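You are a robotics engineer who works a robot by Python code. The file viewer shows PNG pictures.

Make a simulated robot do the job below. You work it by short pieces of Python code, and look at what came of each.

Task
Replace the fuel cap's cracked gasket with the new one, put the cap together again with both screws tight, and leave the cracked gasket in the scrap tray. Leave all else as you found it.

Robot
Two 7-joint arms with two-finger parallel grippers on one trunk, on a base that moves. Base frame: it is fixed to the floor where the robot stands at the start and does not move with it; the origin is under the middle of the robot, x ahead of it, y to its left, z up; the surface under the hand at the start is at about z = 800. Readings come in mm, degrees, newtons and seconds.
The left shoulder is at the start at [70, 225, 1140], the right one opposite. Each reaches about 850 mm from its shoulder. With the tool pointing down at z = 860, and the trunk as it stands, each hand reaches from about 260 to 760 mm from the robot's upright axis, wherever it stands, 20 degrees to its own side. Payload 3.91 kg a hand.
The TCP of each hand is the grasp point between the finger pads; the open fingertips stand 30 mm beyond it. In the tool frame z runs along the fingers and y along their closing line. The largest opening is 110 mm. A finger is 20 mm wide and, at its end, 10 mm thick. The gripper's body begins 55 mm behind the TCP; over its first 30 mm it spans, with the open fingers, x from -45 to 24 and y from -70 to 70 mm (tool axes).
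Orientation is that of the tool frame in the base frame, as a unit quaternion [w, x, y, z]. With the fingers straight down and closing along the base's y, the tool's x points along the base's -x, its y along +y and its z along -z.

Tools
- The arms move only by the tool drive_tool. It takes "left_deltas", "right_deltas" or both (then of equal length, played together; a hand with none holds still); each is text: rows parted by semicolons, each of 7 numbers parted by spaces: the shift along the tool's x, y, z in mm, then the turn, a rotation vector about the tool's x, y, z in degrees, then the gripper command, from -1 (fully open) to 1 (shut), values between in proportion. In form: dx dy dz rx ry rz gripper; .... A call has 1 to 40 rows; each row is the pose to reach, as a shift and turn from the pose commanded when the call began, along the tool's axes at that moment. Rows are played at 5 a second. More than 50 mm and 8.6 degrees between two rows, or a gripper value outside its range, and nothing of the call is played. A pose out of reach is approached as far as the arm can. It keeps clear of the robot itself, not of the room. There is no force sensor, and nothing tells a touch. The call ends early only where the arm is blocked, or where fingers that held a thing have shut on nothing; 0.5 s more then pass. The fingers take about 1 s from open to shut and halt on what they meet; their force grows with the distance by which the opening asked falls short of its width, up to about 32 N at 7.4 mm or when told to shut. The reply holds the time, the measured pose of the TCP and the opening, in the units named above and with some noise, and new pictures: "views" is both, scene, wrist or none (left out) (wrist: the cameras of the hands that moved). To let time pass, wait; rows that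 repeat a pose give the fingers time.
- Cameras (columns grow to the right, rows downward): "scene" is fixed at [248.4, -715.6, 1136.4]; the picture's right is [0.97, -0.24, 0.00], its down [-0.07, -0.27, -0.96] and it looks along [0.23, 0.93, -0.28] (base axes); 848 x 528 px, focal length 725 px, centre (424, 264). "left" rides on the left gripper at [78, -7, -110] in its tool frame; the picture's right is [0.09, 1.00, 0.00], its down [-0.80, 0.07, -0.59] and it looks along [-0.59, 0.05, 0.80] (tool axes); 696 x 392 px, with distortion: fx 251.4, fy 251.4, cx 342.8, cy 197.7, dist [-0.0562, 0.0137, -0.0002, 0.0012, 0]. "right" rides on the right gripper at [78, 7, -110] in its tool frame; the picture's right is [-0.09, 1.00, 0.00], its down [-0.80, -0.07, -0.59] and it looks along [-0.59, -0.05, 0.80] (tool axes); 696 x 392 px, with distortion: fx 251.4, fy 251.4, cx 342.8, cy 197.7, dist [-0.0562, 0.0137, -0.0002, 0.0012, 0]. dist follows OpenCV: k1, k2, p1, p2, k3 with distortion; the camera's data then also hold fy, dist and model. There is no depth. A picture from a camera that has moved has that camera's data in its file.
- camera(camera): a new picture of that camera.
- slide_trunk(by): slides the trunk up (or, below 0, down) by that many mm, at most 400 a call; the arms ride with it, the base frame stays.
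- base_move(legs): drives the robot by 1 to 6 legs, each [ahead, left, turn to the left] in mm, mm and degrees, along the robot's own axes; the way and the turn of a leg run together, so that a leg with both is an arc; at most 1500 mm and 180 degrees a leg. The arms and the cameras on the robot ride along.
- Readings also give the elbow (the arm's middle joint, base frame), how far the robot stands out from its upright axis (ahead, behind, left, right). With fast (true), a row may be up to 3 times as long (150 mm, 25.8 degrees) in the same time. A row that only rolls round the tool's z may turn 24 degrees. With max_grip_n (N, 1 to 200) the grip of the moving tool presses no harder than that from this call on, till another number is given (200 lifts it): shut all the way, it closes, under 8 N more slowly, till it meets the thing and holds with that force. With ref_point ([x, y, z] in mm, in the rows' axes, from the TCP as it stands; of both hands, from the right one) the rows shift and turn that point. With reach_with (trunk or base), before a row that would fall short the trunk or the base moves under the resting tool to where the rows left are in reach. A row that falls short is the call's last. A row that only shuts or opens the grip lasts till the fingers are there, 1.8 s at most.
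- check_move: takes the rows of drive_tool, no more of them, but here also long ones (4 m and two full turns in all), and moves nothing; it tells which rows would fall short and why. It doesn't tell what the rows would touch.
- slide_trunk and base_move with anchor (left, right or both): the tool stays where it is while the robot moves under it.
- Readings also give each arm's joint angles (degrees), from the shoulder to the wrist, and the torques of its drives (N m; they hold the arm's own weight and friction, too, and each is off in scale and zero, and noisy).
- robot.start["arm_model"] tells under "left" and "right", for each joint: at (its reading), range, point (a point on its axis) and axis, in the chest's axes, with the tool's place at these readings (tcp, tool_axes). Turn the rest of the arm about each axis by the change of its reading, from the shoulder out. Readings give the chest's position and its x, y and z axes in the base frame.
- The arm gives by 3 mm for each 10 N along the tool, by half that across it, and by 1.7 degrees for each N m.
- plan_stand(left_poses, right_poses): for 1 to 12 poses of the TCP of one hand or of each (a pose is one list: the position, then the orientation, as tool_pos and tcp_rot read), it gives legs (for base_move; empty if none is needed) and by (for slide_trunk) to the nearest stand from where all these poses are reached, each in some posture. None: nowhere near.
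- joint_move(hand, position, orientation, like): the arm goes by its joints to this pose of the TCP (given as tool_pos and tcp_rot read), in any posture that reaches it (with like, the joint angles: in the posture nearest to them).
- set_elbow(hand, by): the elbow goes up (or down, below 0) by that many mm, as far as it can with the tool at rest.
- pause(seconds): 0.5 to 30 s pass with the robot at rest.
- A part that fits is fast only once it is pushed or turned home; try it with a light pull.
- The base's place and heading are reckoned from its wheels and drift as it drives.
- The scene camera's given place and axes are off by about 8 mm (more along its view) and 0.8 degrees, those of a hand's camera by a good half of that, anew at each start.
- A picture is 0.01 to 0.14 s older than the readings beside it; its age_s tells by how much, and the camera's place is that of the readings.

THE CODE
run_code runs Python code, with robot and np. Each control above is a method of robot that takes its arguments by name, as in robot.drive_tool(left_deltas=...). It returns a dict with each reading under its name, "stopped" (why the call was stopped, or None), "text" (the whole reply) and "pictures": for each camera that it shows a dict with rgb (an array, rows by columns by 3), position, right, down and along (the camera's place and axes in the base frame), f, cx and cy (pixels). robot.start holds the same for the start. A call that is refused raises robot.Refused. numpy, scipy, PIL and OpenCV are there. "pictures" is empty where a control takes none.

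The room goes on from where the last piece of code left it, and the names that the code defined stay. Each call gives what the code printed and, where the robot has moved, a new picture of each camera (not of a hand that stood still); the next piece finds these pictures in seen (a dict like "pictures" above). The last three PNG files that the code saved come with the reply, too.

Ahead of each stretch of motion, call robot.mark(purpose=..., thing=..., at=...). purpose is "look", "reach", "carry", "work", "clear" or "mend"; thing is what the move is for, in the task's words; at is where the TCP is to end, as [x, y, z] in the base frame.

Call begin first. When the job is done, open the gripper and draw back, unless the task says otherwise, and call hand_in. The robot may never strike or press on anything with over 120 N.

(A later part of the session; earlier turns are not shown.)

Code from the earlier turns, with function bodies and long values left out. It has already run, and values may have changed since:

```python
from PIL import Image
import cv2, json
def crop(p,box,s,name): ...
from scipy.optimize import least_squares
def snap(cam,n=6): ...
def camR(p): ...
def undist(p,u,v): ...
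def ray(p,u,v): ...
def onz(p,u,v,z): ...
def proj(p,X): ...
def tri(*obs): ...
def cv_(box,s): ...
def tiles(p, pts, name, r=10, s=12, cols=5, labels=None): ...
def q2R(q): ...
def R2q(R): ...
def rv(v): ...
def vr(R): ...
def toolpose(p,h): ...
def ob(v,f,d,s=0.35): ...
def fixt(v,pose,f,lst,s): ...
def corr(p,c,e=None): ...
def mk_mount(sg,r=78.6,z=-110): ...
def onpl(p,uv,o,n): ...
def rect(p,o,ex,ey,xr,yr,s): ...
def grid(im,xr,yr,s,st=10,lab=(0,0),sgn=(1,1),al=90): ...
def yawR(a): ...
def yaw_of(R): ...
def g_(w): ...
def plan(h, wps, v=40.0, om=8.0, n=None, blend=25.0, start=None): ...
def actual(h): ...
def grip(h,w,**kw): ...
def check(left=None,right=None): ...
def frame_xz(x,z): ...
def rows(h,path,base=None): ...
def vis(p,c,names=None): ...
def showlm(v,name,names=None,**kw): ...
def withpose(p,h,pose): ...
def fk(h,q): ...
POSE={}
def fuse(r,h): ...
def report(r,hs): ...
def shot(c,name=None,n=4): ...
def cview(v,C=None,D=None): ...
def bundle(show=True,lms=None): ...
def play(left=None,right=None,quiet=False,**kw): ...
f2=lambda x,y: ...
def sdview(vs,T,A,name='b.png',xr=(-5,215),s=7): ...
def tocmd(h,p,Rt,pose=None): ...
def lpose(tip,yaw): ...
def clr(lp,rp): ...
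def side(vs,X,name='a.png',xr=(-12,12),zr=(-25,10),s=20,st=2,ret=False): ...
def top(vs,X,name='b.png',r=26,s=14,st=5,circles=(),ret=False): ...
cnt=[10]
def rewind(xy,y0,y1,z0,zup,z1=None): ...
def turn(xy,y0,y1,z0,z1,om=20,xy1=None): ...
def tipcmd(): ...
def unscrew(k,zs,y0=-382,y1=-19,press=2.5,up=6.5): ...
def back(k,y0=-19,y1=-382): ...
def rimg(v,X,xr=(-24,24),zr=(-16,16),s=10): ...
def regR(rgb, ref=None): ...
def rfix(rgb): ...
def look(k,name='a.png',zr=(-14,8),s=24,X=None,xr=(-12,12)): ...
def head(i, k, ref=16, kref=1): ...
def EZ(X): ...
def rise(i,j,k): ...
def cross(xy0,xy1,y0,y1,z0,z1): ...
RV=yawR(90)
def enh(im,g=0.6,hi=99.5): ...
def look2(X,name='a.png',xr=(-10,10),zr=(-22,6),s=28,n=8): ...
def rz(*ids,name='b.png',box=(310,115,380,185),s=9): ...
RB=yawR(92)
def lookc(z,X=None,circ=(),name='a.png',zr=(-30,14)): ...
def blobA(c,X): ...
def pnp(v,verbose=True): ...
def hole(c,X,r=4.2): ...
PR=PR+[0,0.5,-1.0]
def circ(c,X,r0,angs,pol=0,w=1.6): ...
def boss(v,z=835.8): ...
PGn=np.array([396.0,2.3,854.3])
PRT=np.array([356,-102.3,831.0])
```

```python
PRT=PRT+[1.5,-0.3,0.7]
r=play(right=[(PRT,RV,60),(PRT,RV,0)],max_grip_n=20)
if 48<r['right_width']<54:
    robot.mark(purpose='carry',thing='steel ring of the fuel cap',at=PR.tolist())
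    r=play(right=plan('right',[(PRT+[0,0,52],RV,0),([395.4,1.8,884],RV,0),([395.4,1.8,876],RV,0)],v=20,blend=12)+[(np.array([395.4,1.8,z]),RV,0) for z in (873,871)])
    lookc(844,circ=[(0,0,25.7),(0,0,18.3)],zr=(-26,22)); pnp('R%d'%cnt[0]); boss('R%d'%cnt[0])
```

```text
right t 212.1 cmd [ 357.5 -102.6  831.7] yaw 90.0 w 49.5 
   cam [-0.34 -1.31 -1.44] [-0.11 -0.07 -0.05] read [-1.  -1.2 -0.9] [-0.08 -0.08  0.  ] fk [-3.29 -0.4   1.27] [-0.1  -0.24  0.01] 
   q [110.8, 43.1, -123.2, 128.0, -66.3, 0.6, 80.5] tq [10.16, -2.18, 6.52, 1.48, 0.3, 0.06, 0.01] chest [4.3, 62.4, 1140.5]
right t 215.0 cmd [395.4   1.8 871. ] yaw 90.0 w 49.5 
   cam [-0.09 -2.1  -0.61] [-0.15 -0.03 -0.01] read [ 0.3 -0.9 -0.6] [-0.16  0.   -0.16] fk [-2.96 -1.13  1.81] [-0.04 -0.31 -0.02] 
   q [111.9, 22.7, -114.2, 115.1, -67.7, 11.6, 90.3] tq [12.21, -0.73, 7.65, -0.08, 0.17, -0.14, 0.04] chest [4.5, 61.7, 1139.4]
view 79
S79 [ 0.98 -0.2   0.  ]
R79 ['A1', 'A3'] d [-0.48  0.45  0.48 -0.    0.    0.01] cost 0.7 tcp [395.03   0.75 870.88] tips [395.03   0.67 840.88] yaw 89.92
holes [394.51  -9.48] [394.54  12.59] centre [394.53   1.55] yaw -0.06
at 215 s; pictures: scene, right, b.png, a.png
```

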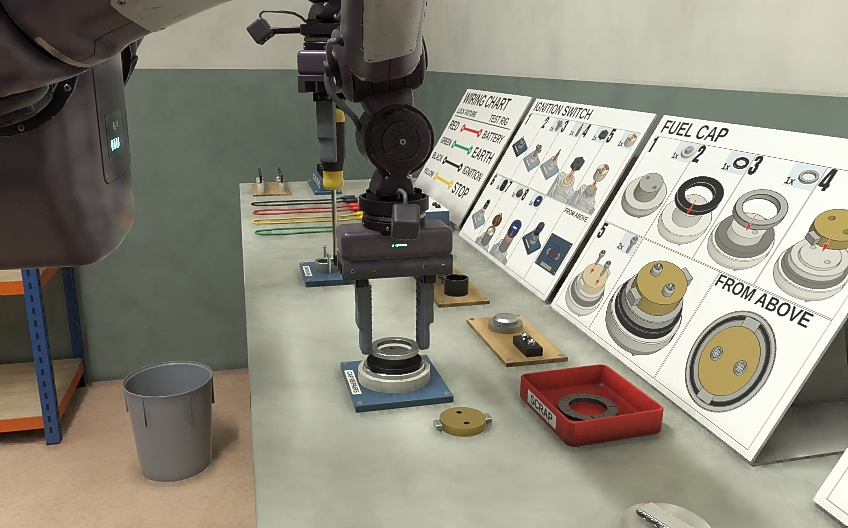

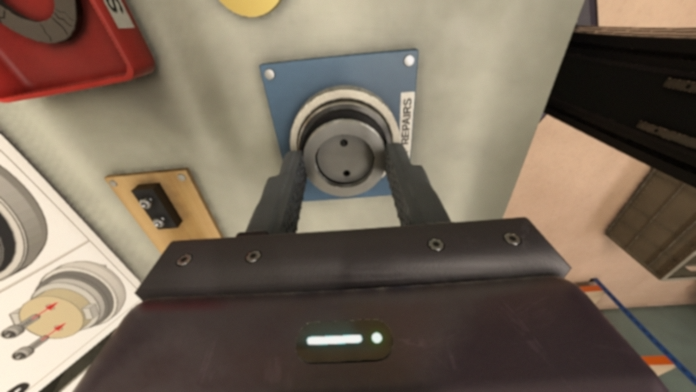

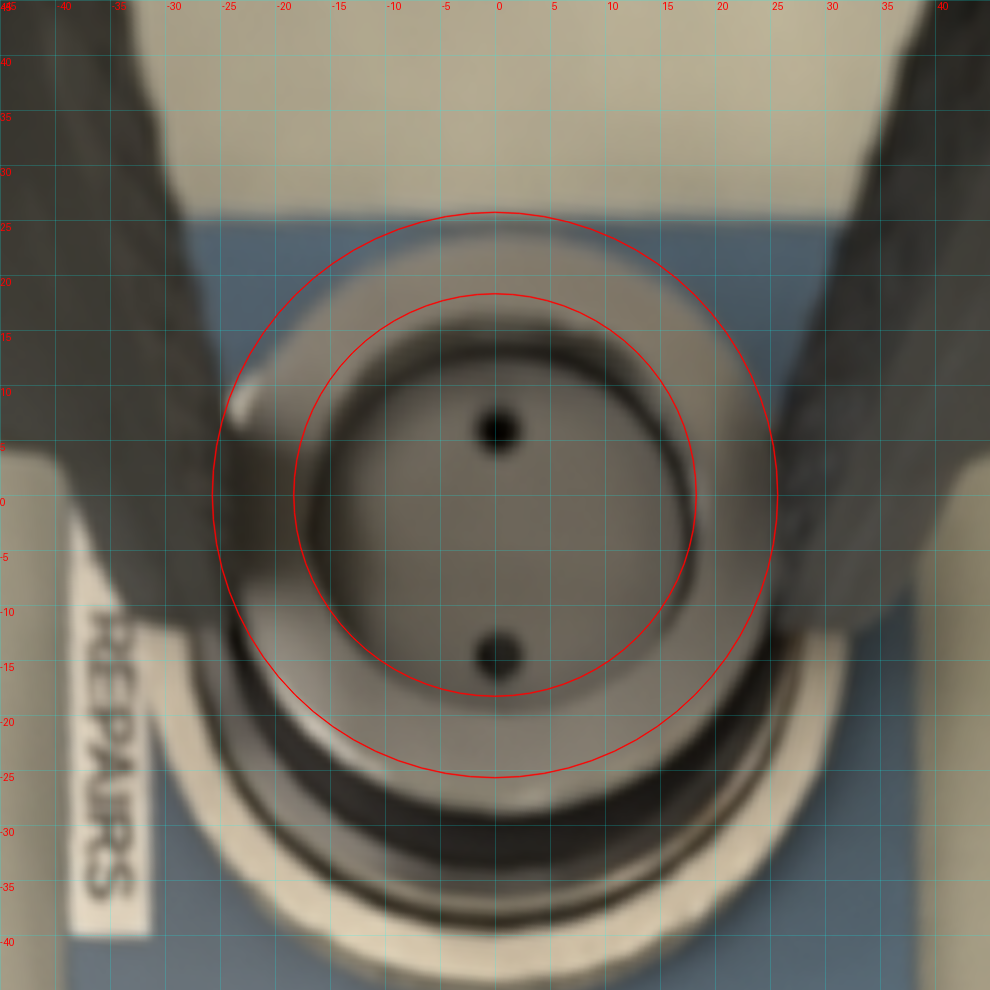

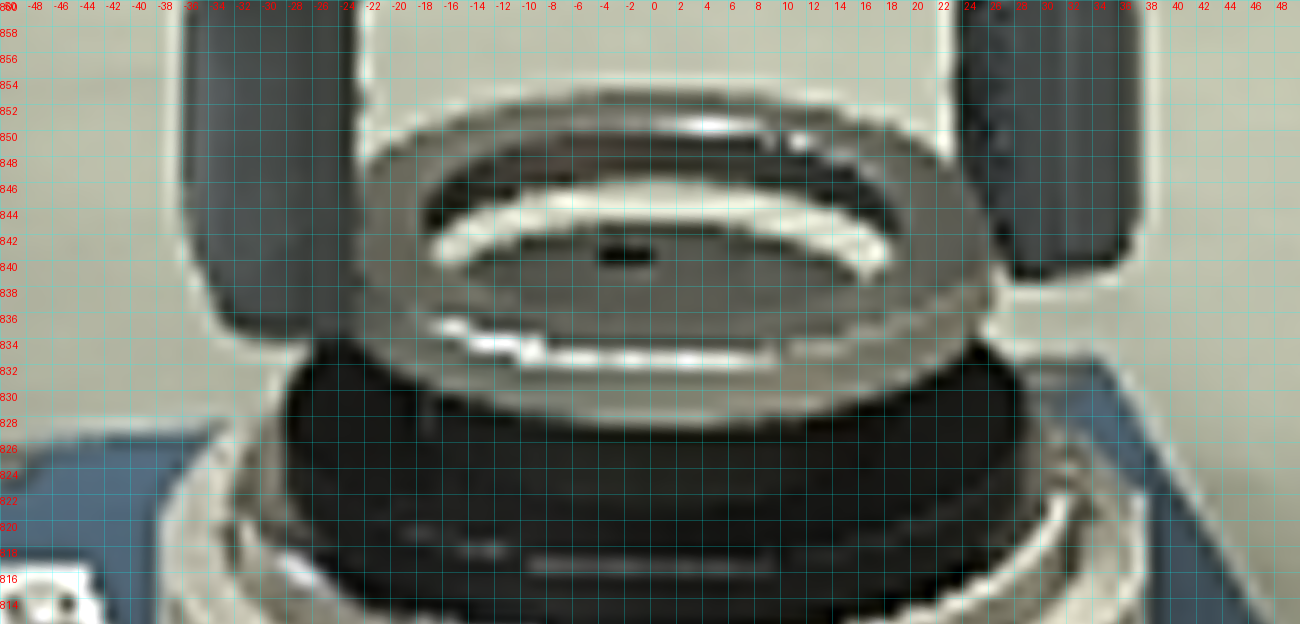

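```python
PRn=np.array([395.0,3.2,859.8])
r=play(right=[(np.array([*PRn[:2],z]),RV,0) for z in (870.6,869,867,865.5)])
lookc(838,circ=[(0,0,25.7),(0,0,18.3)],zr=(-26,18)); pnp('R%d'%cnt[0]); boss('R%d'%cnt[0])
```

```text
right t 215.8 cmd [395.    3.2 865.5] yaw 90.0 w 49.5 
   cam [-0.58  0.46  1.94] [-0.12 -0.08 -0.08] read [-0.9 -0.6  0.9] [-0.24 -0.08 -0.16] fk [-5.22  1.28  4.76] [-0.11 -0.29 -0.02] 
   q [111.3, 22.2, -114.2, 115.0, -67.6, 11.1, 90.7] tq [10.79, -1.16, 5.84, -0.29, 0.18, -0.42, -0.02] chest [3.5, 63.3, 1140.3]
view 80
S80 [ 0.98 -0.2   0.  ]
R80 ['A3'] d [-0.52  0.84 -0.03  0.01  0.01  0.  ] cost 0.8 tcp [393.74   3.97 866.89] tips [393.78   3.88 836.89] yaw 89.88
holes [394.8   -9.76] [395.04  11.99] centre [394.92   1.12] yaw -0.63
at 216 s; pictures: scene, b.png, a.png
```

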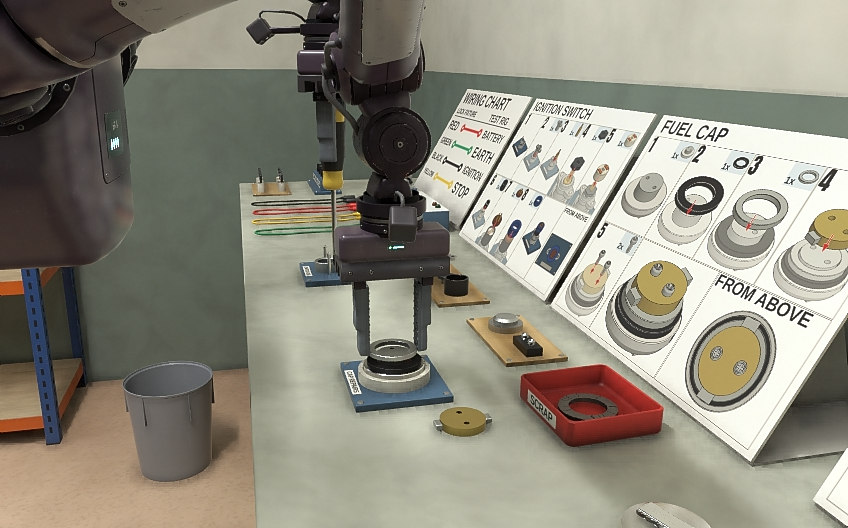

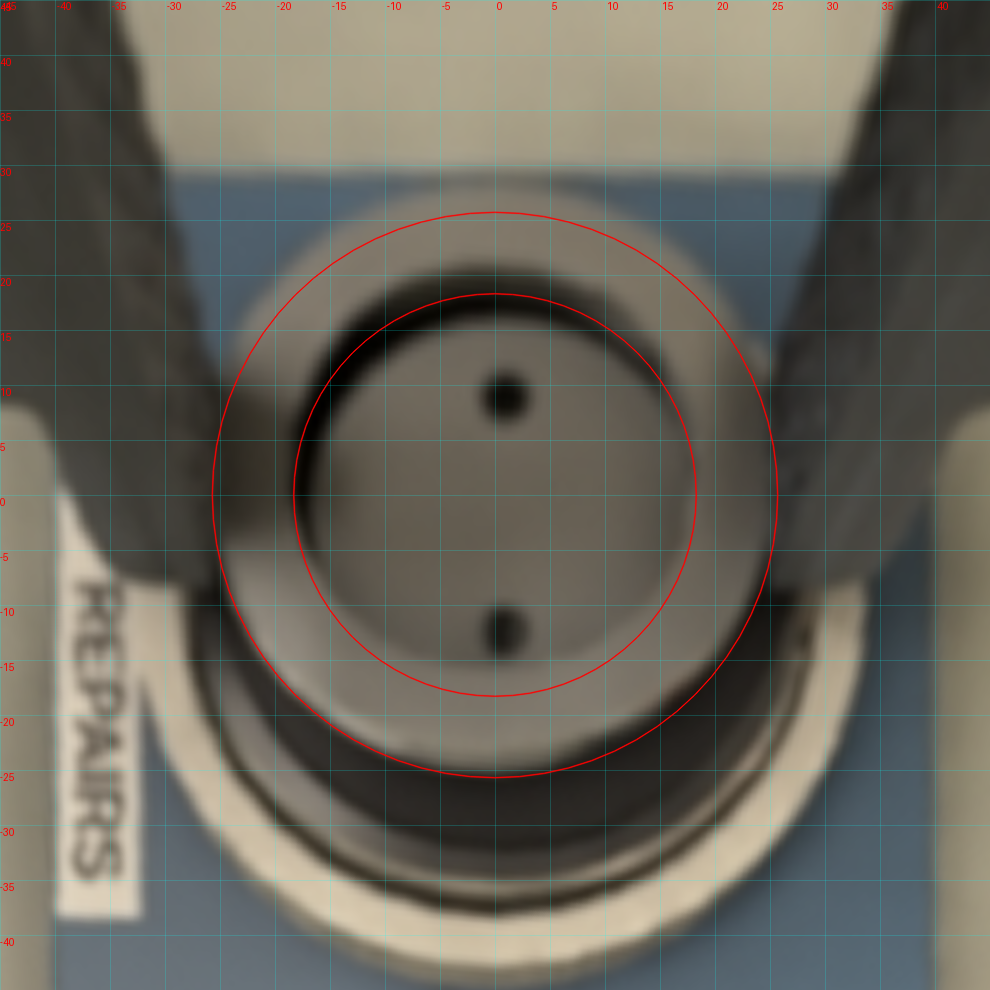

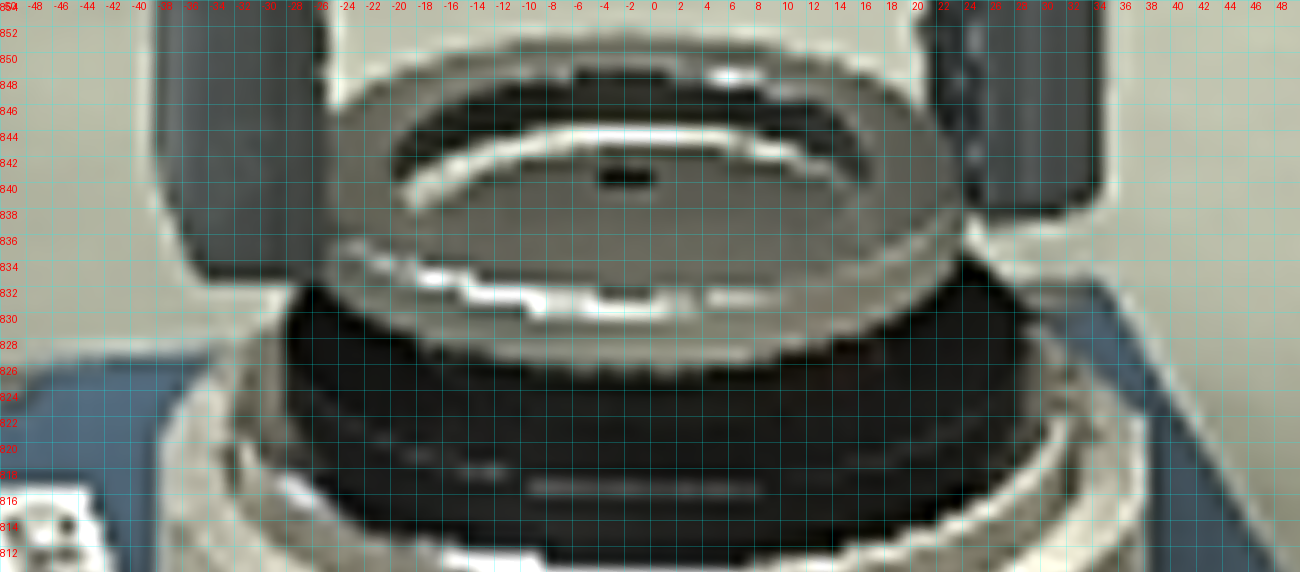

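```python
PRn=np.array([396.2,2.1,859.8])
r=play(right=[(np.array([395.3,2.9,868.3]),RV,0),(np.array([*PRn[:2],868.3]),RV,0),(np.array([*PRn[:2],867.3]),RV,0)])
lookc(840,circ=[(0,0,25.7),(0,0,18.3)],zr=(-26,18)); pnp('R%d'%cnt[0]); boss('R%d'%cnt[0])
```

```text
right t 216.7 cmd [396.2   2.1 867.3] yaw 90.0 w 49.5 
   cam [-1.35  0.28 -0.34] [-0.11 -0.06 -0.06] read [-0.8 -0.6 -1.1] [-0.16  0.   -0.16] fk [-3.68 -0.51  1.5 ] [-0.16 -0.21 -0.06] 
   q [111.3, 22.5, -114.4, 114.9, -67.6, 11.1, 90.3] tq [12.3, -0.72, 7.49, -0.04, 0.19, -0.07, -0.04] chest [5.1, 62.6, 1139.6]
view 81
S81 [ 0.98 -0.2   0.  ]
R81 ['A1', 'A3'] d [-0.15 -0.42  0.28 -0.01 -0.    0.01] cost 0.3 tcp [394.98   1.52 866.86] tips [394.99   1.45 836.86] yaw 89.90
holes [394.57  -9.42] [394.61  12.35] centre [394.59   1.47] yaw -0.11
at 217 s; pictures: scene, b.png, a.png
```

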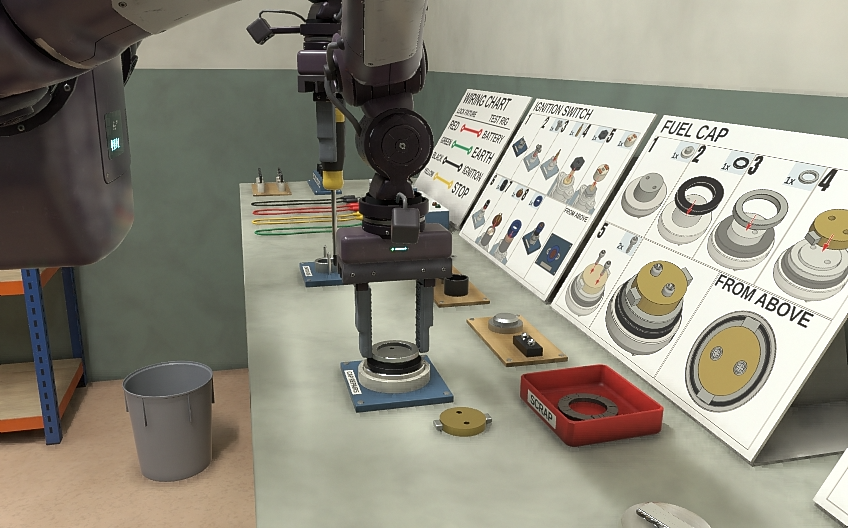

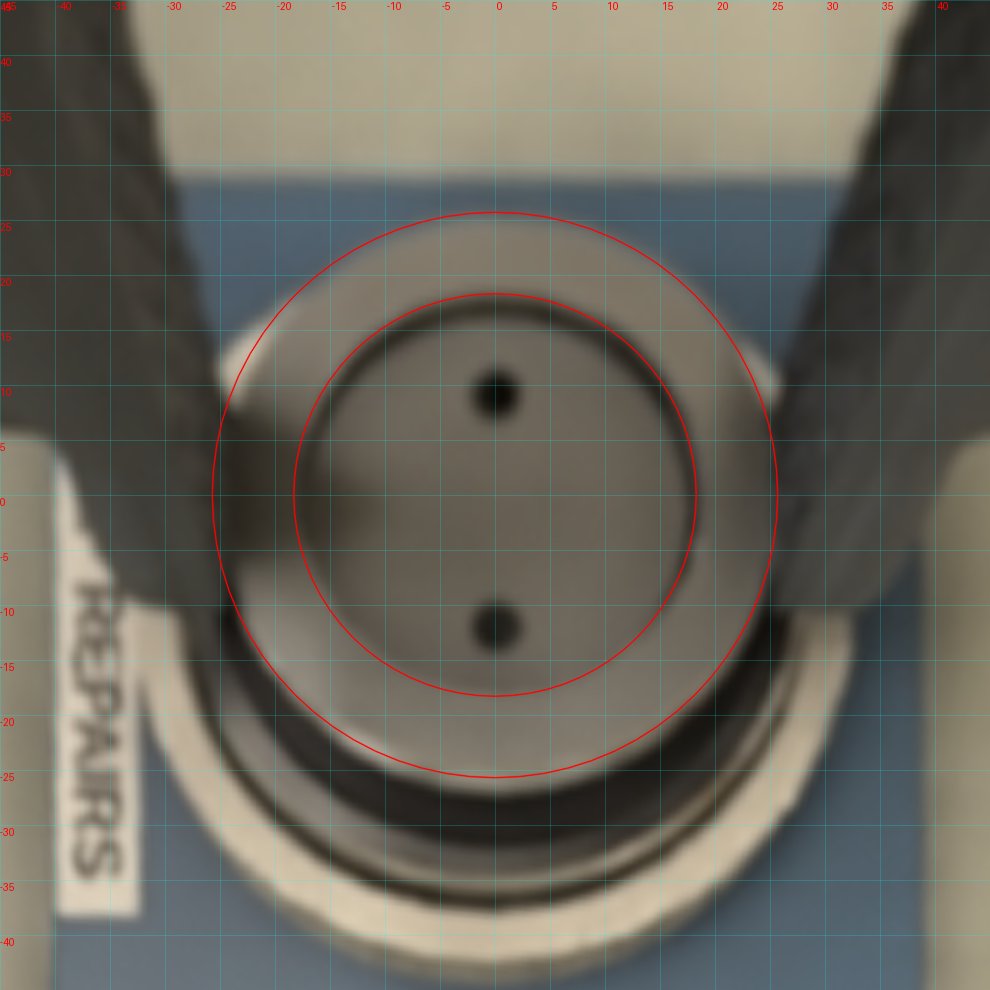

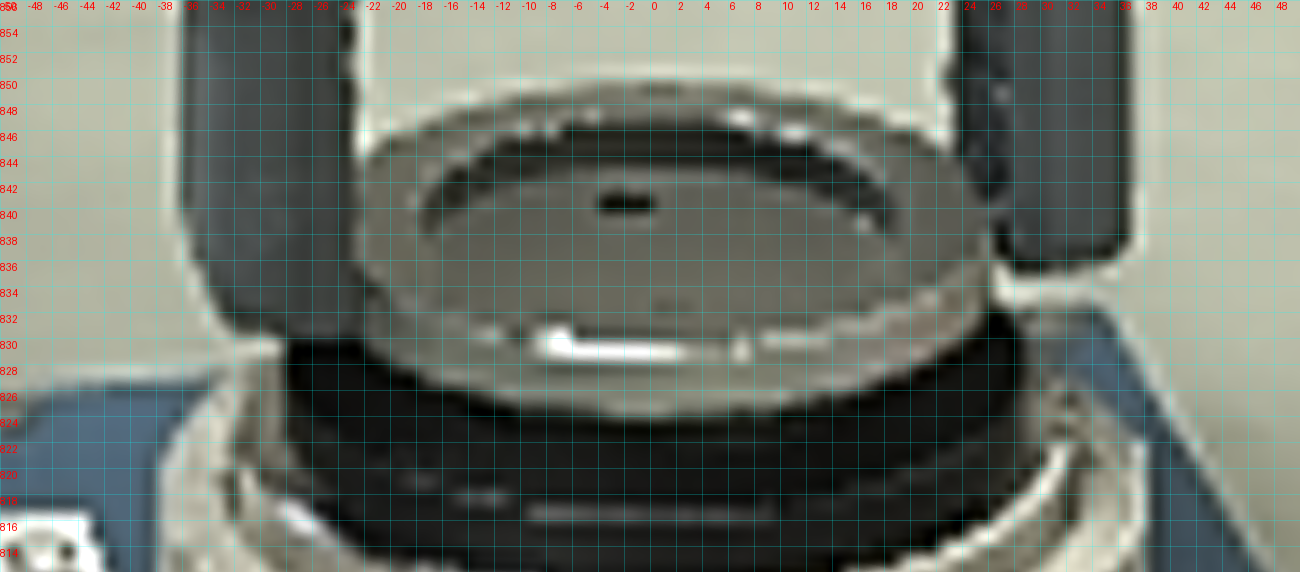

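```python
r=play(right=[(np.array([*PRn[:2],z]),RV,0) for z in (865.8,863.5,861.3,860.0)])
lookc(833.7,circ=[(0,0,25.7),(0,0,18.3)],zr=(-26,14)); pnp('R%d'%cnt[0]); boss('R%d'%cnt[0])
```

```text
right t 217.8 cmd [396.2   2.1 860. ] yaw 90.0 w 49.5 
   cam [ 0.19 -1.67 -0.27] [-0.04  0.12  0.02] read [-1.4 -0.6  0.8] [-0.08  0.08  0.  ] fk [-3.27 -1.01  2.7 ] [-0.02 -0.1   0.11] 
   q [110.5, 22.5, -114.9, 114.5, -67.1, 10.4, 89.7] tq [11.87, -0.24, 6.68, -0.52, -0.02, -0.36, 0.01] chest [4.7, 62.7, 1139.7]
view 82
S82 [ 0.98 -0.2   0.  ]
R82 ['A1', 'A3'] d [-0.07  0.03  0.73 -0.01 -0.01  0.05] cost 1.3 tcp [395.53   1.   861.  ] tips [395.48   0.96 831.  ] yaw 90.06
holes [394.93  -9.54] [394.92  12.06] centre [394.93   1.26] yaw 0.03
at 218 s; pictures: scene, right, b.png, a.png
```

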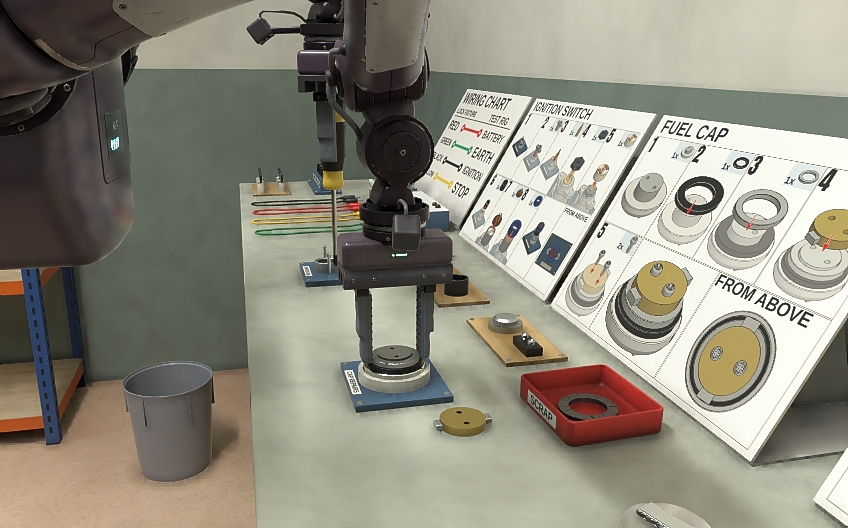

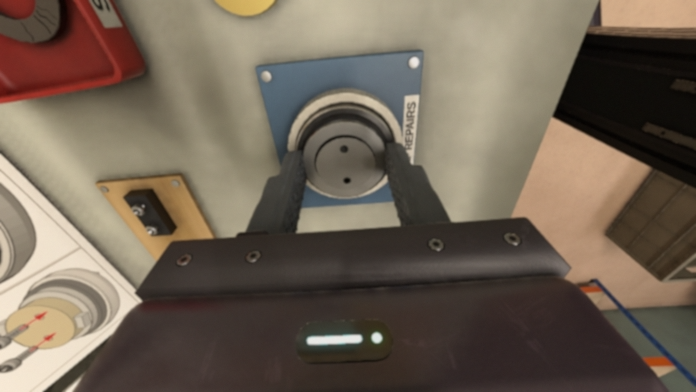

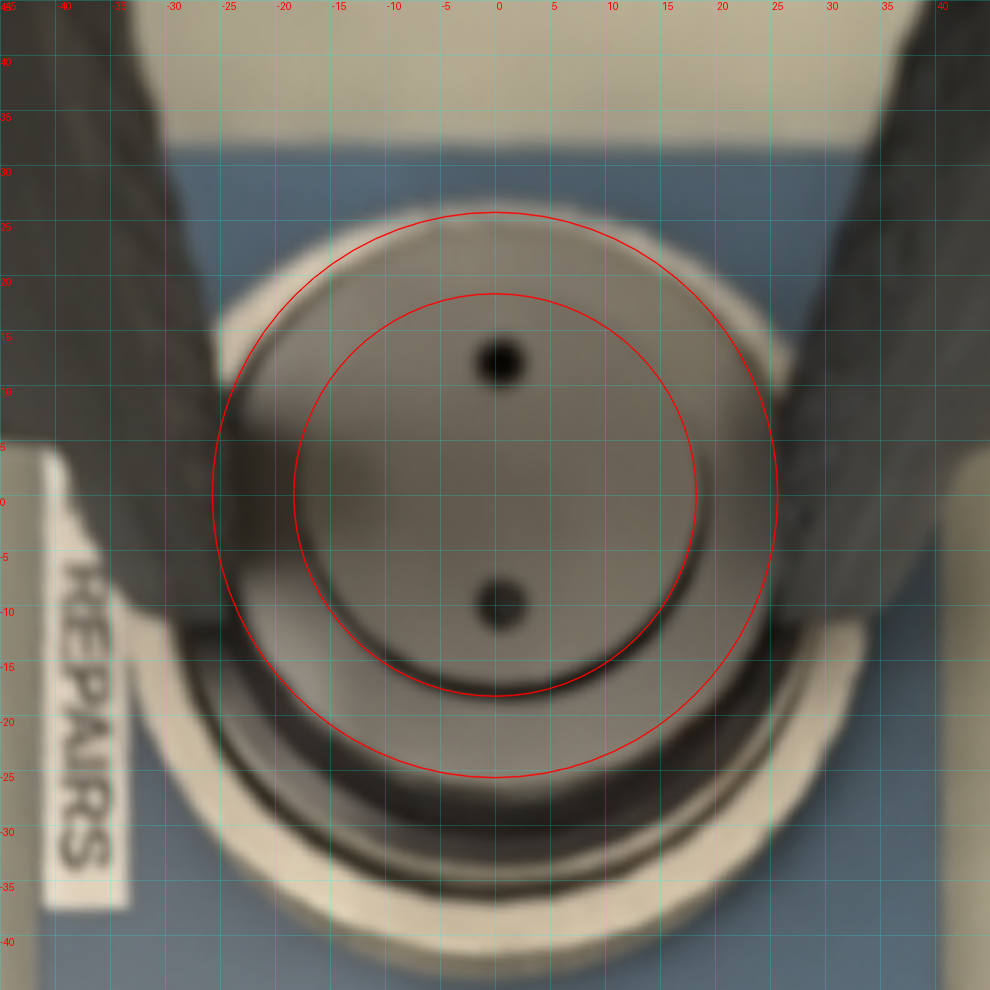

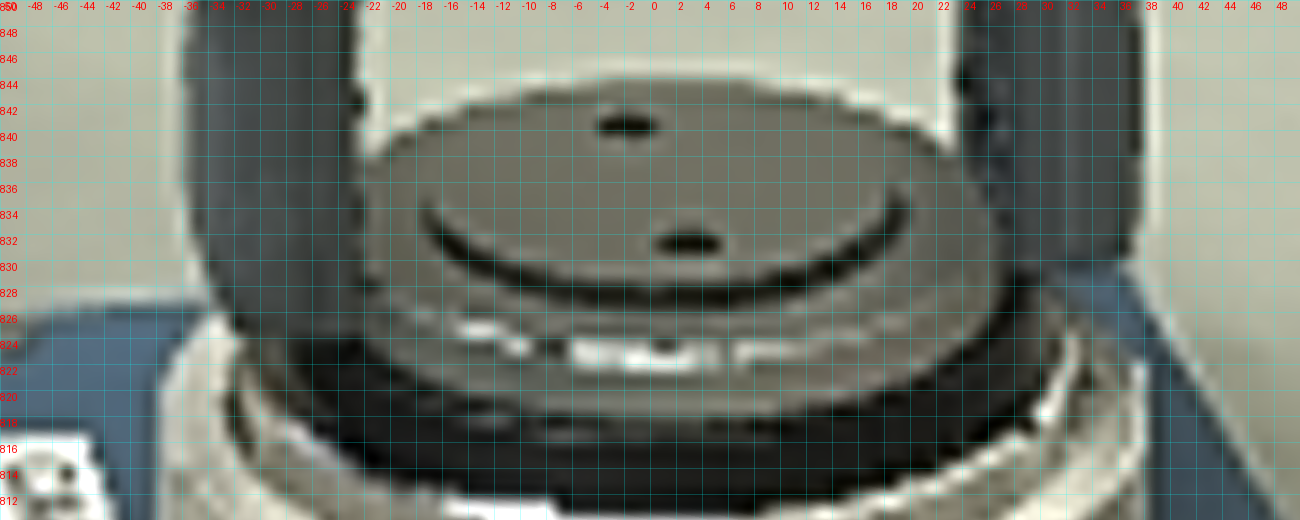

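```python
robot.mark(purpose='clear',thing='steel ring of the fuel cap',at=(PRn+[0,0,24]).tolist())
r=play(right=[(np.array([*PRn[:2],860.0]),RV,64)],quiet=True)
lookc(833.7,name='c.png',zr=(-26,14)); pnp('R%d'%cnt[0]); HB=boss('R%d'%cnt[0]); VB=cnt[0]
PBT2=np.array([440.2,-102.0,832.0])
robot.mark(purpose='reach',thing='brass plate of the fuel cap',at=PBT2.tolist())
r=play(right=plan('right',[(PRn+[0,0,26],RV,66),(PBT2+[0,0,46],RB,68),(PBT2+[0,0,10],RB,68)],v=25,blend=14)+[(PBT2+[0,0,d],RB,68) for d in (5,1.5,0)])
lookc(806.6,X=PBT2,circ=[(0,0,21.8)],zr=(-30,14))
print([hole(cview('R%d'%cnt[0]),[440,y,806.6]) for y in (-113,-91)],POSE['right'][0])
```

```text
view 83
S83 [ 0.98 -0.2   0.  ]
R83 ['A1', 'A3'] d [ 0.49 -0.69  0.35 -0.01 -0.01  0.01] cost 0.8 tcp [395.99   1.18 859.83] tips [395.94   1.14 829.83] yaw 90.03
holes [395.    -9.45] [394.93  12.15] centre [394.96   1.35] yaw 0.17
right t 221.4 cmd [ 440.2 -102.   832. ] yaw 92.0 w 66.6 
   cam [ 0.    0.19 -0.33] [ 0.05 -0.06  0.01] read [-0.6 -0.9 -1.1] [ 0.08 -0.08  0.11] fk [-3.02 -0.01  1.28] [ 0.02 -0.33  0.11] 
   q [110.5, 36.7, -124.2, 111.0, -64.1, 7.5, 68.9] tq [13.21, -1.81, 7.6, 0.47, 0.09, -0.02, -0.08] chest [5.3, 62.1, 1140.1]
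view 84
S84 [ 0.95 -0.3   0.  ]
[array([ 439.91, -112.15,  806.6 ]), array([439.22, -90.47, 806.6 ])] [ 439.9  -102.35  831.29]
at 221 s; pictures: scene, right, c.png, b.png, a.png
```

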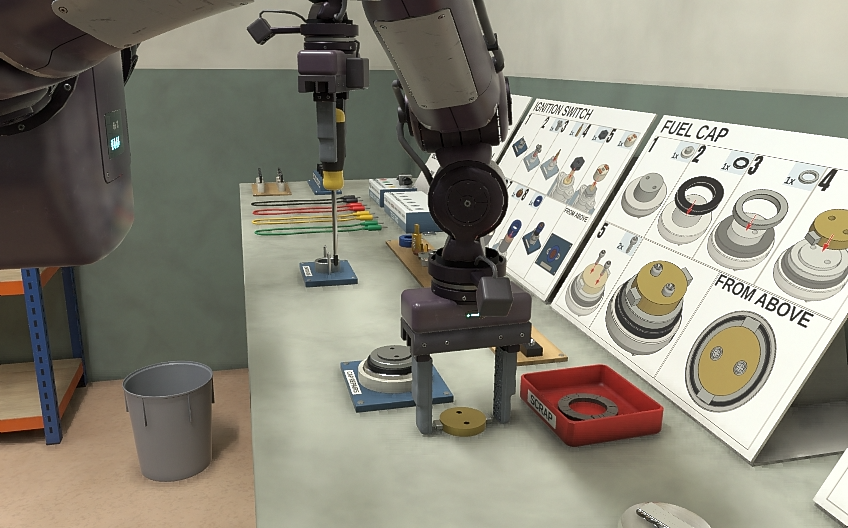

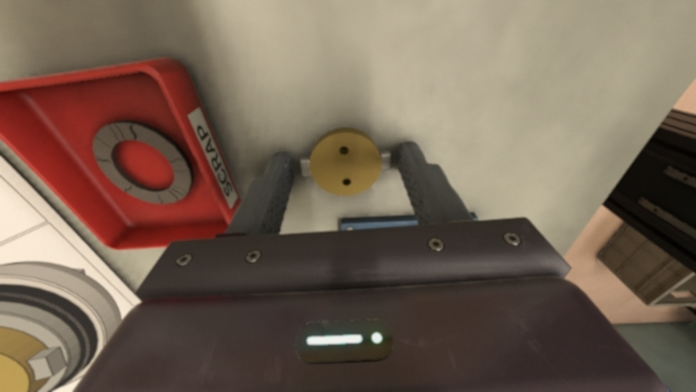

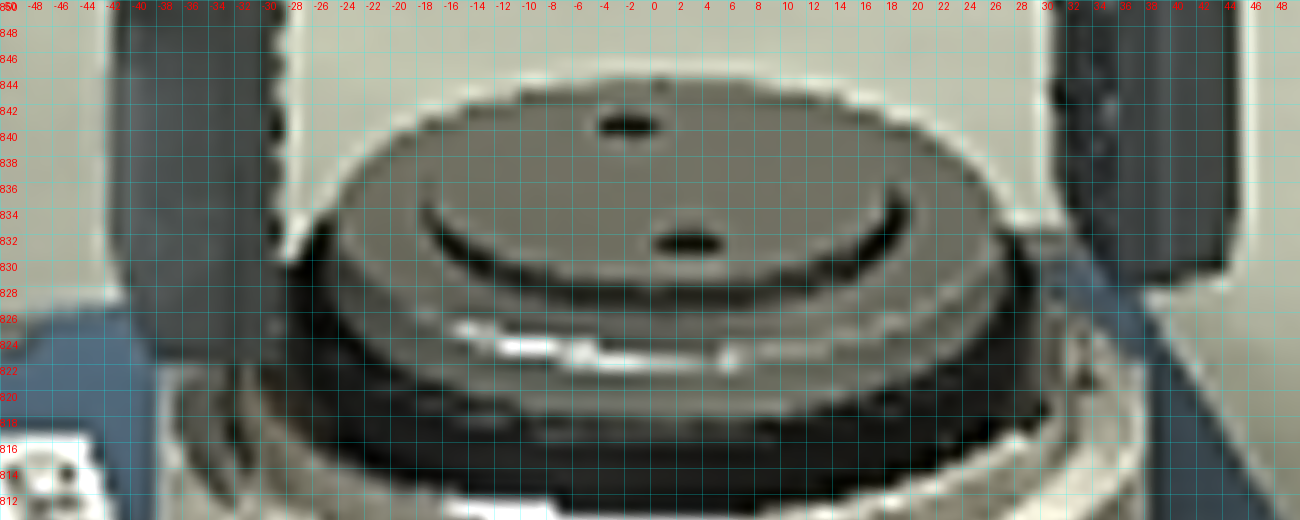

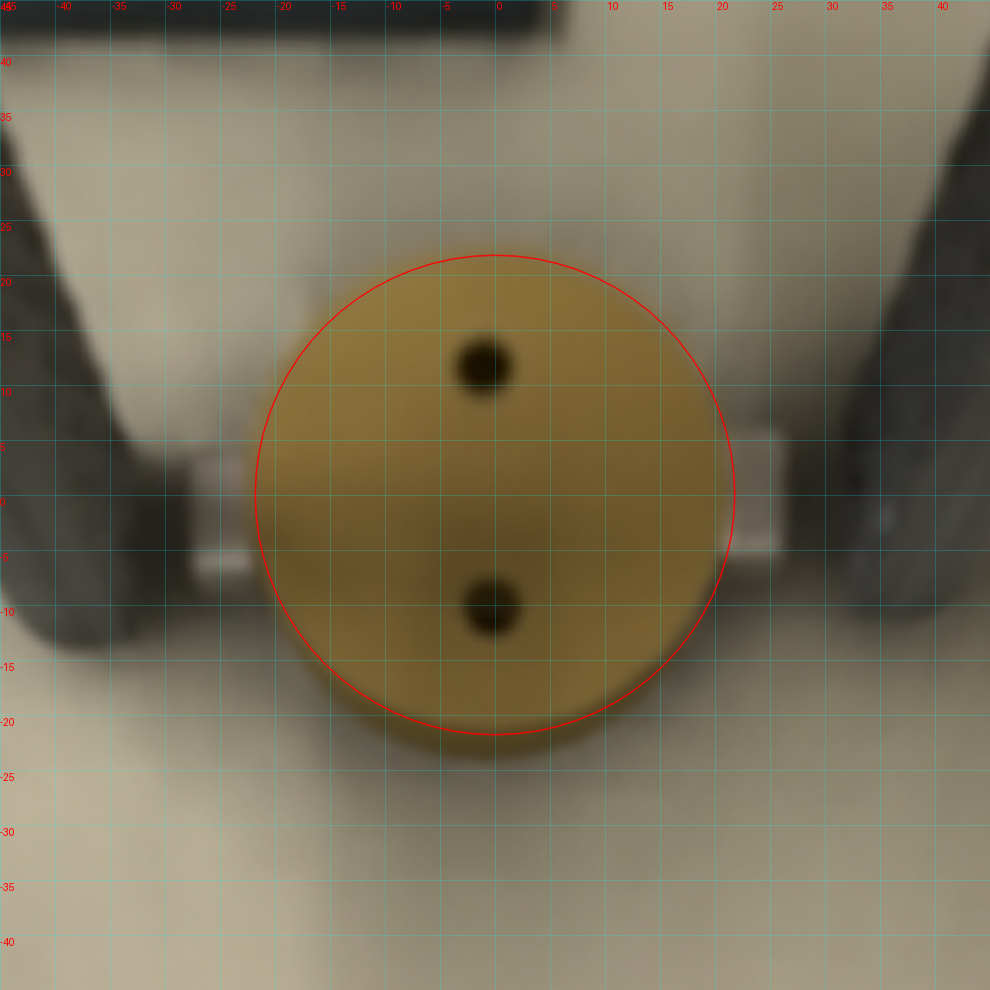

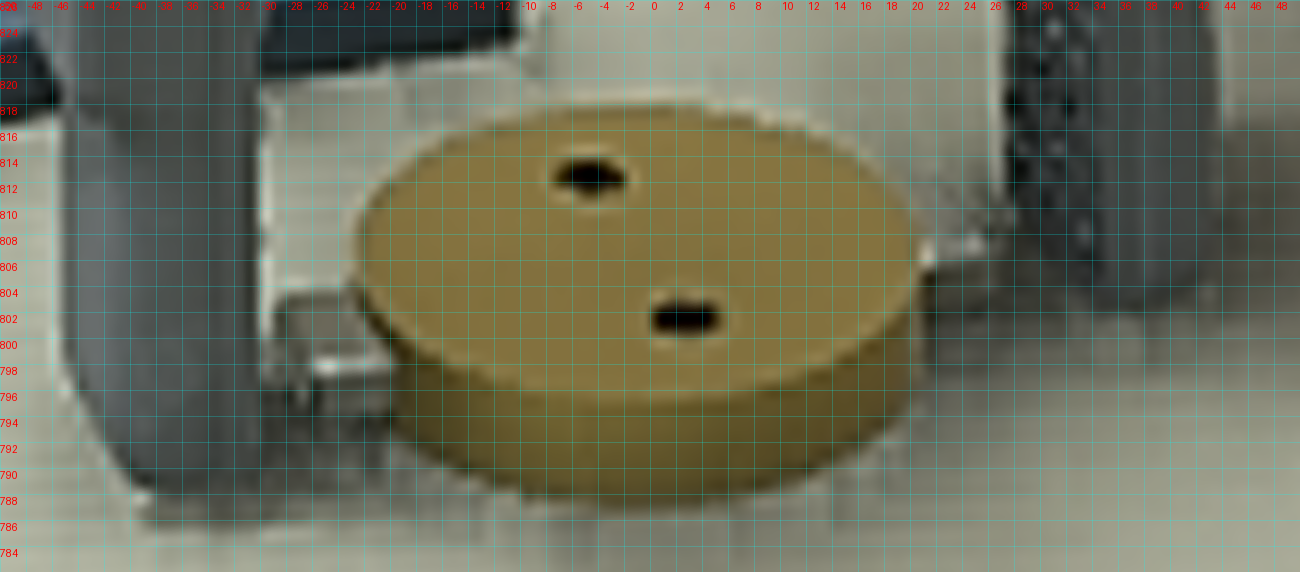

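```python
def shole(c,X):
    X=np.array(X,float); e=np.cross(X-c['position'],[0,0,1]); e/=np.linalg.norm(e)
    for it in range(3):
        im=rect(c,X,e,[0,0,1],(-4.4,4.4),(-2.6,2.6),10).astype(float).sum(2)
        yy,xx=np.mgrid[:im.shape[0],:im.shape[1]]; xx=(xx+.5)/10-4.4; yy=(yy+.5)/10-2.6
        bg=np.median(im); w=np.clip((bg-im)/bg*2.5-.4,0,1); X=X+e*(xx*w).sum()/w.sum()+[0,0,(yy*w).sum()/w.sum()]
    return X
def holes3(i,z):
    cR=cview('R%d'%i); cS=cview('S%d'%i); out=[]
    for y in (-9.5,12.2):
        A=hole(cR,[394.9,y,z]); B=shole(cS,A); out.append(tri((cR,*proj(cR,A)),(cS,*proj(cS,B))))
    h=np.array([o[0] for o in out]); zz=h[:,2].mean(); h2=np.array([hole(cR,[*p[:2],zz]) for p in h]); d=h2[1]-h2[0]
    print(i,'stereo',h[0],h[1],[o[1][0] for o in out],'centre',h2.mean(0),'yaw %.2f'%np.degrees(np.arctan2(-d[0],d[1]))); return h2
holes3(59,843.8); holes3(64,835.8); holes3(82,835.8); HB=holes3(83,835.8)
r=play(right=[(PBT2+[0,0.3,0],RB,0)],max_grip_n=20)
RB2=yawR(90.3); PB2=np.array([395.6,1.0,871.0])
if 52<r['right_width']<57:
    robot.mark(purpose='carry',thing='brass plate of the fuel cap',at=(PB2-[0,0,2.5]).tolist())
    r=play(right=plan('right',[(PBT2+[0,0,52],RB,0),(PB2+[0,0,13],RB2,0),(PB2+[0,0,5],RB2,0)],v=20,blend=12)+[(PB2+[0,0,d],RB2,0) for d in (2,0)])
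    lookc(846,circ=[(0,0,21.8)],zr=(-26,18)); pnp('R%d'%cnt[0]); h=holes3(cnt[0],846)
```

```text
59 stereo [395.17  -9.09 843.57] [394.57  12.47 843.69] [0.26, 0.12] centre [394.69   1.76 843.63] yaw 1.21
64 stereo [394.96  -9.27 835.6 ] [394.56  12.34 835.74] [0.14, 0.17] centre [394.61   1.59 835.67] yaw 1.12
82 stereo [395.15  -9.51 835.61] [394.96  12.06 835.78] [0.22, 0.04] centre [394.93   1.32 835.69] yaw 0.03
83 stereo [395.19  -9.39 835.55] [395.02  12.16 835.74] [0.2, 0.09] centre [394.97   1.44 835.65] yaw 0.17
right t 222.6 cmd [ 440.2 -101.7  832. ] yaw 92.0 w 55.4 
   cam [-0.44 -1.19 -1.  ] [0.   0.03 0.14] read [-0.4 -1.1  0.1] [0.08 0.08 0.11] fk [-3.06 -0.97  1.32] [ 0.1  -0.23  0.05] 
   q [110.5, 36.7, -124.1, 110.7, -64.2, 7.8, 68.7] tq [12.93, -2.3, 7.36, 0.34, 0.27, -0.16, -0.01] chest [4.0, 61.6, 1139.3]
right t 225.5 cmd [395.6   1.  871. ] yaw 90.3 w 55.4 
   cam [-0.02 -0.05 -0.75] [-0.11 -0.01  0.28] read [-0.1  0.1 -0.4] [-0.08  0.08  0.35] fk [-3.39  0.55  0.48] [-0.06 -0.12  0.25] 
   q [111.8, 22.6, -114.4, 115.1, -67.5, 11.6, 89.8] tq [12.49, -1.04, 7.84, 0.43, 0.12, -0.1, -0.02] chest [5.2, 62.5, 1139.7]
view 85
S85 [ 0.98 -0.2   0.  ]
R85 ['A3'] d [-0.81  0.05 -0.16  0.    0.01 -0.01] cost 0.6 tcp [394.73   1.08 870.26] tips [394.71   1.03 840.26] yaw 90.61
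85 stereo [394.84  -8.94 846.11] [394.62  12.62 846.18] [0.26, 0.15] centre [394.53   1.91 846.15] yaw 0.29
at 225 s; pictures: scene, right, b.png, a.png
```

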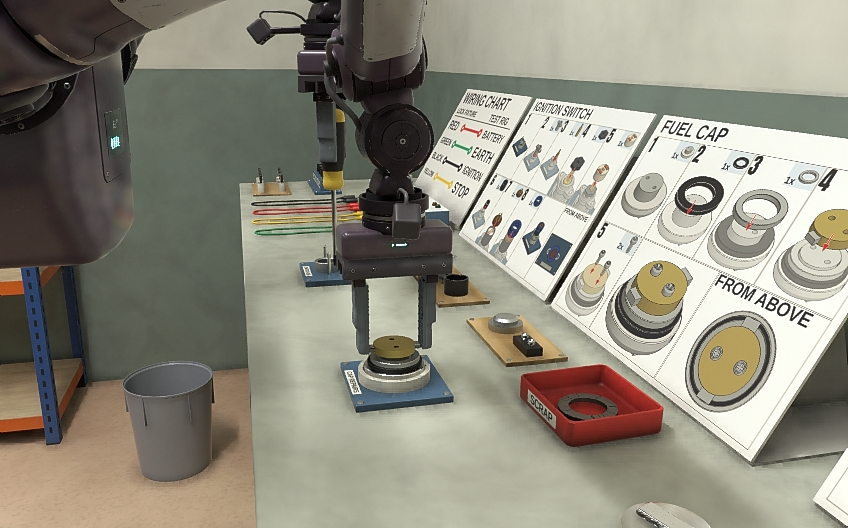

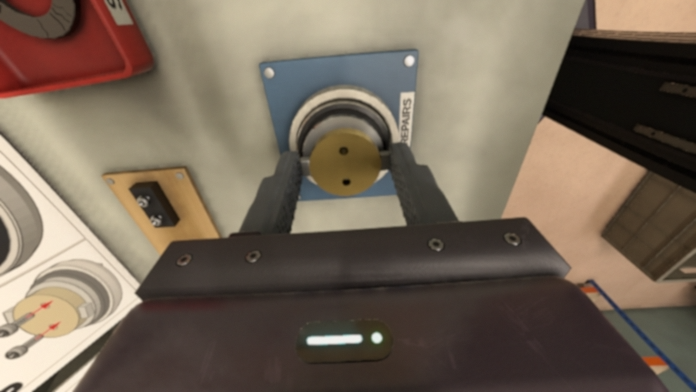

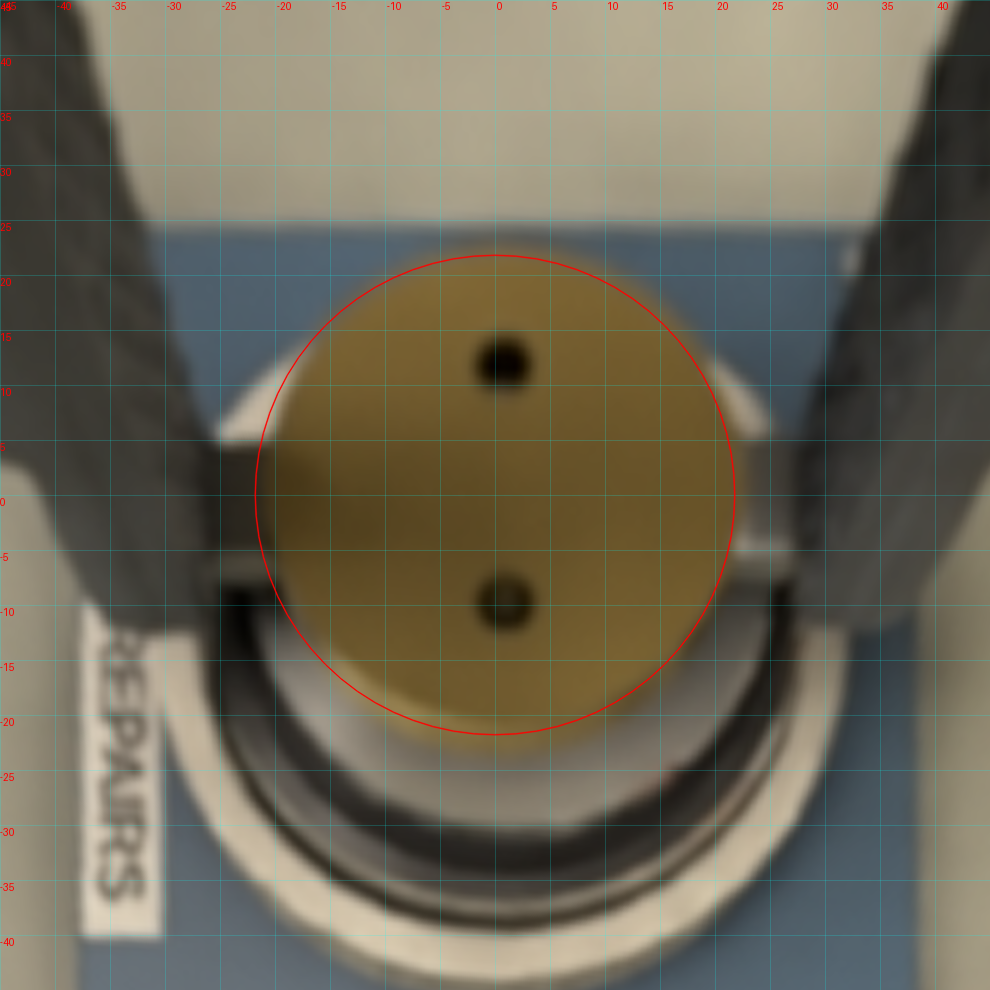

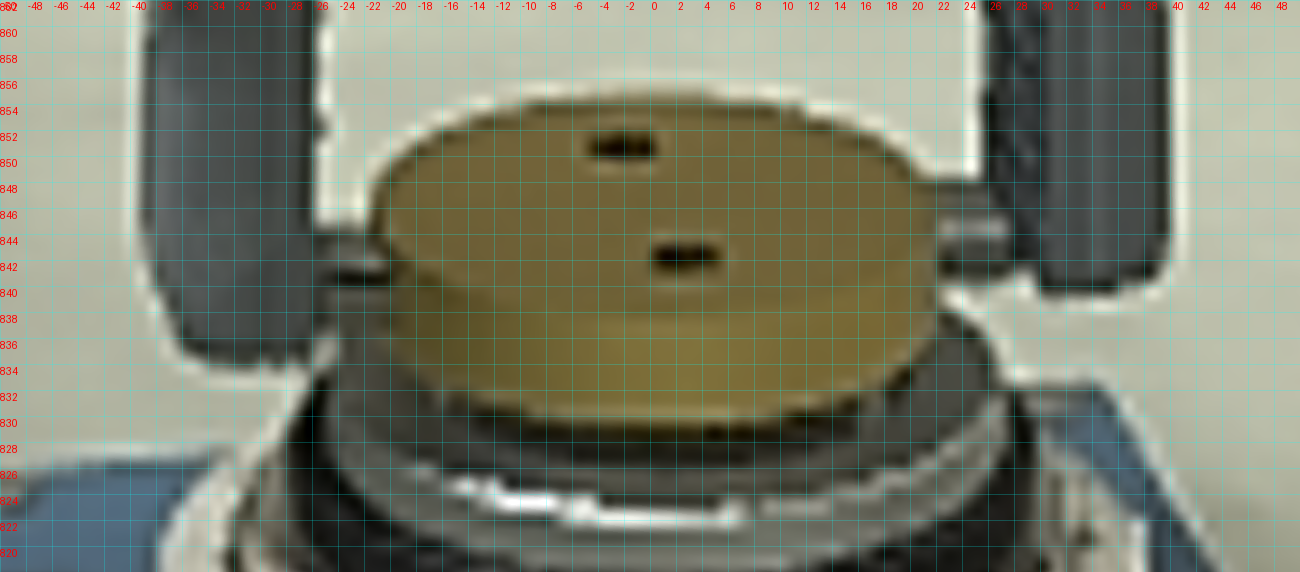

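```python
def blobA(c,X):
    for it in range(4):
        im=rect(c,X,[1,0,0],[0,1,0],(-4.6,4.6),(-4.6,4.6),8).astype(float)
        f=(im[...,0]-im[...,2])/(im.sum(2)+1)
        g=np.arange(f.shape[0])/8-4.6+1/16; xx,yy=np.meshgrid(g,g); rr=np.hypot(xx,yy)
        ring=f[(rr>4.0)&(rr<4.6)]; bg=np.median(ring); fg=np.median(f[rr<1.5])
        if fg-bg<0.04 or bg>-0.02: return None
        w=((f-bg)/(fg-bg)>0.6)&(rr<4.4)
        X=X+[xx[w].mean(),yy[w].mean(),0]
    area=w.sum()/64
    if not 20<area<50 or (((ring-bg)/(fg-bg))>0.6).mean()>0.06: return None
    return proj(c,X),area
pnp('R85'); holes3(85,846); pnp('R83'); HB=holes3(83,835.8)
PB2=np.array([395.9,0.7,868.4])
r=play(right=[(PB2+[0,0,1.5],RB2,0),(PB2,RB2,0)])
lookc(843.7,circ=[(0,0,21.8)],zr=(-26,18)); pnp('R%d'%cnt[0]); h=holes3(cnt[0],843.8)
```

```text
R85 ['A3'] d [-0.81  0.06 -0.16  0.    0.01 -0.01] cost 0.6 tcp [394.73   1.08 870.26] tips [394.71   1.03 840.26] yaw 90.61
85 stereo [394.84  -8.94 846.11] [394.62  12.63 846.18] [0.26, 0.15] centre [394.53   1.91 846.15] yaw 0.29
R83 ['A1', 'A3'] d [ 0.49 -0.69  0.36 -0.01 -0.01  0.01] cost 0.8 tcp [395.99   1.18 859.83] tips [395.95   1.14 829.83] yaw 90.03
83 stereo [395.19  -9.38 835.55] [395.02  12.16 835.74] [0.2, 0.09] centre [394.97   1.44 835.65] yaw 0.17
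right t 226.0 cmd [395.9   0.7 868.4] yaw 90.3 w 55.4 
   cam [ 0.56 -0.27 -0.27] [-0.07 -0.17  0.22] read [-1.3  1.4  0. ] [-0.16 -0.    0.35] fk [-2.96  0.15  1.33] [-0.11 -0.29  0.31] 
   q [111.6, 22.6, -114.6, 115.0, -67.4, 11.2, 89.6] tq [10.85, -0.67, 6.99, 0.47, 0.42, 0.04, 0.03] chest [5.0, 62.5, 1139.8]
view 86
S86 [ 0.98 -0.2   0.  ]
R86 ['A3'] d [-0.34 -0.39 -0.12 -0.    0.   -0.01] cost 0.2 tcp [395.19   0.88 868.15] tips [395.24   0.81 838.15] yaw 90.58
86 stereo [395.14  -8.97 843.74] [395.02  12.5  843.88] [0.08, 0.02] centre [395.03   1.79 843.81] yaw 0.16
at 226 s; pictures: scene, b.png, a.png
```

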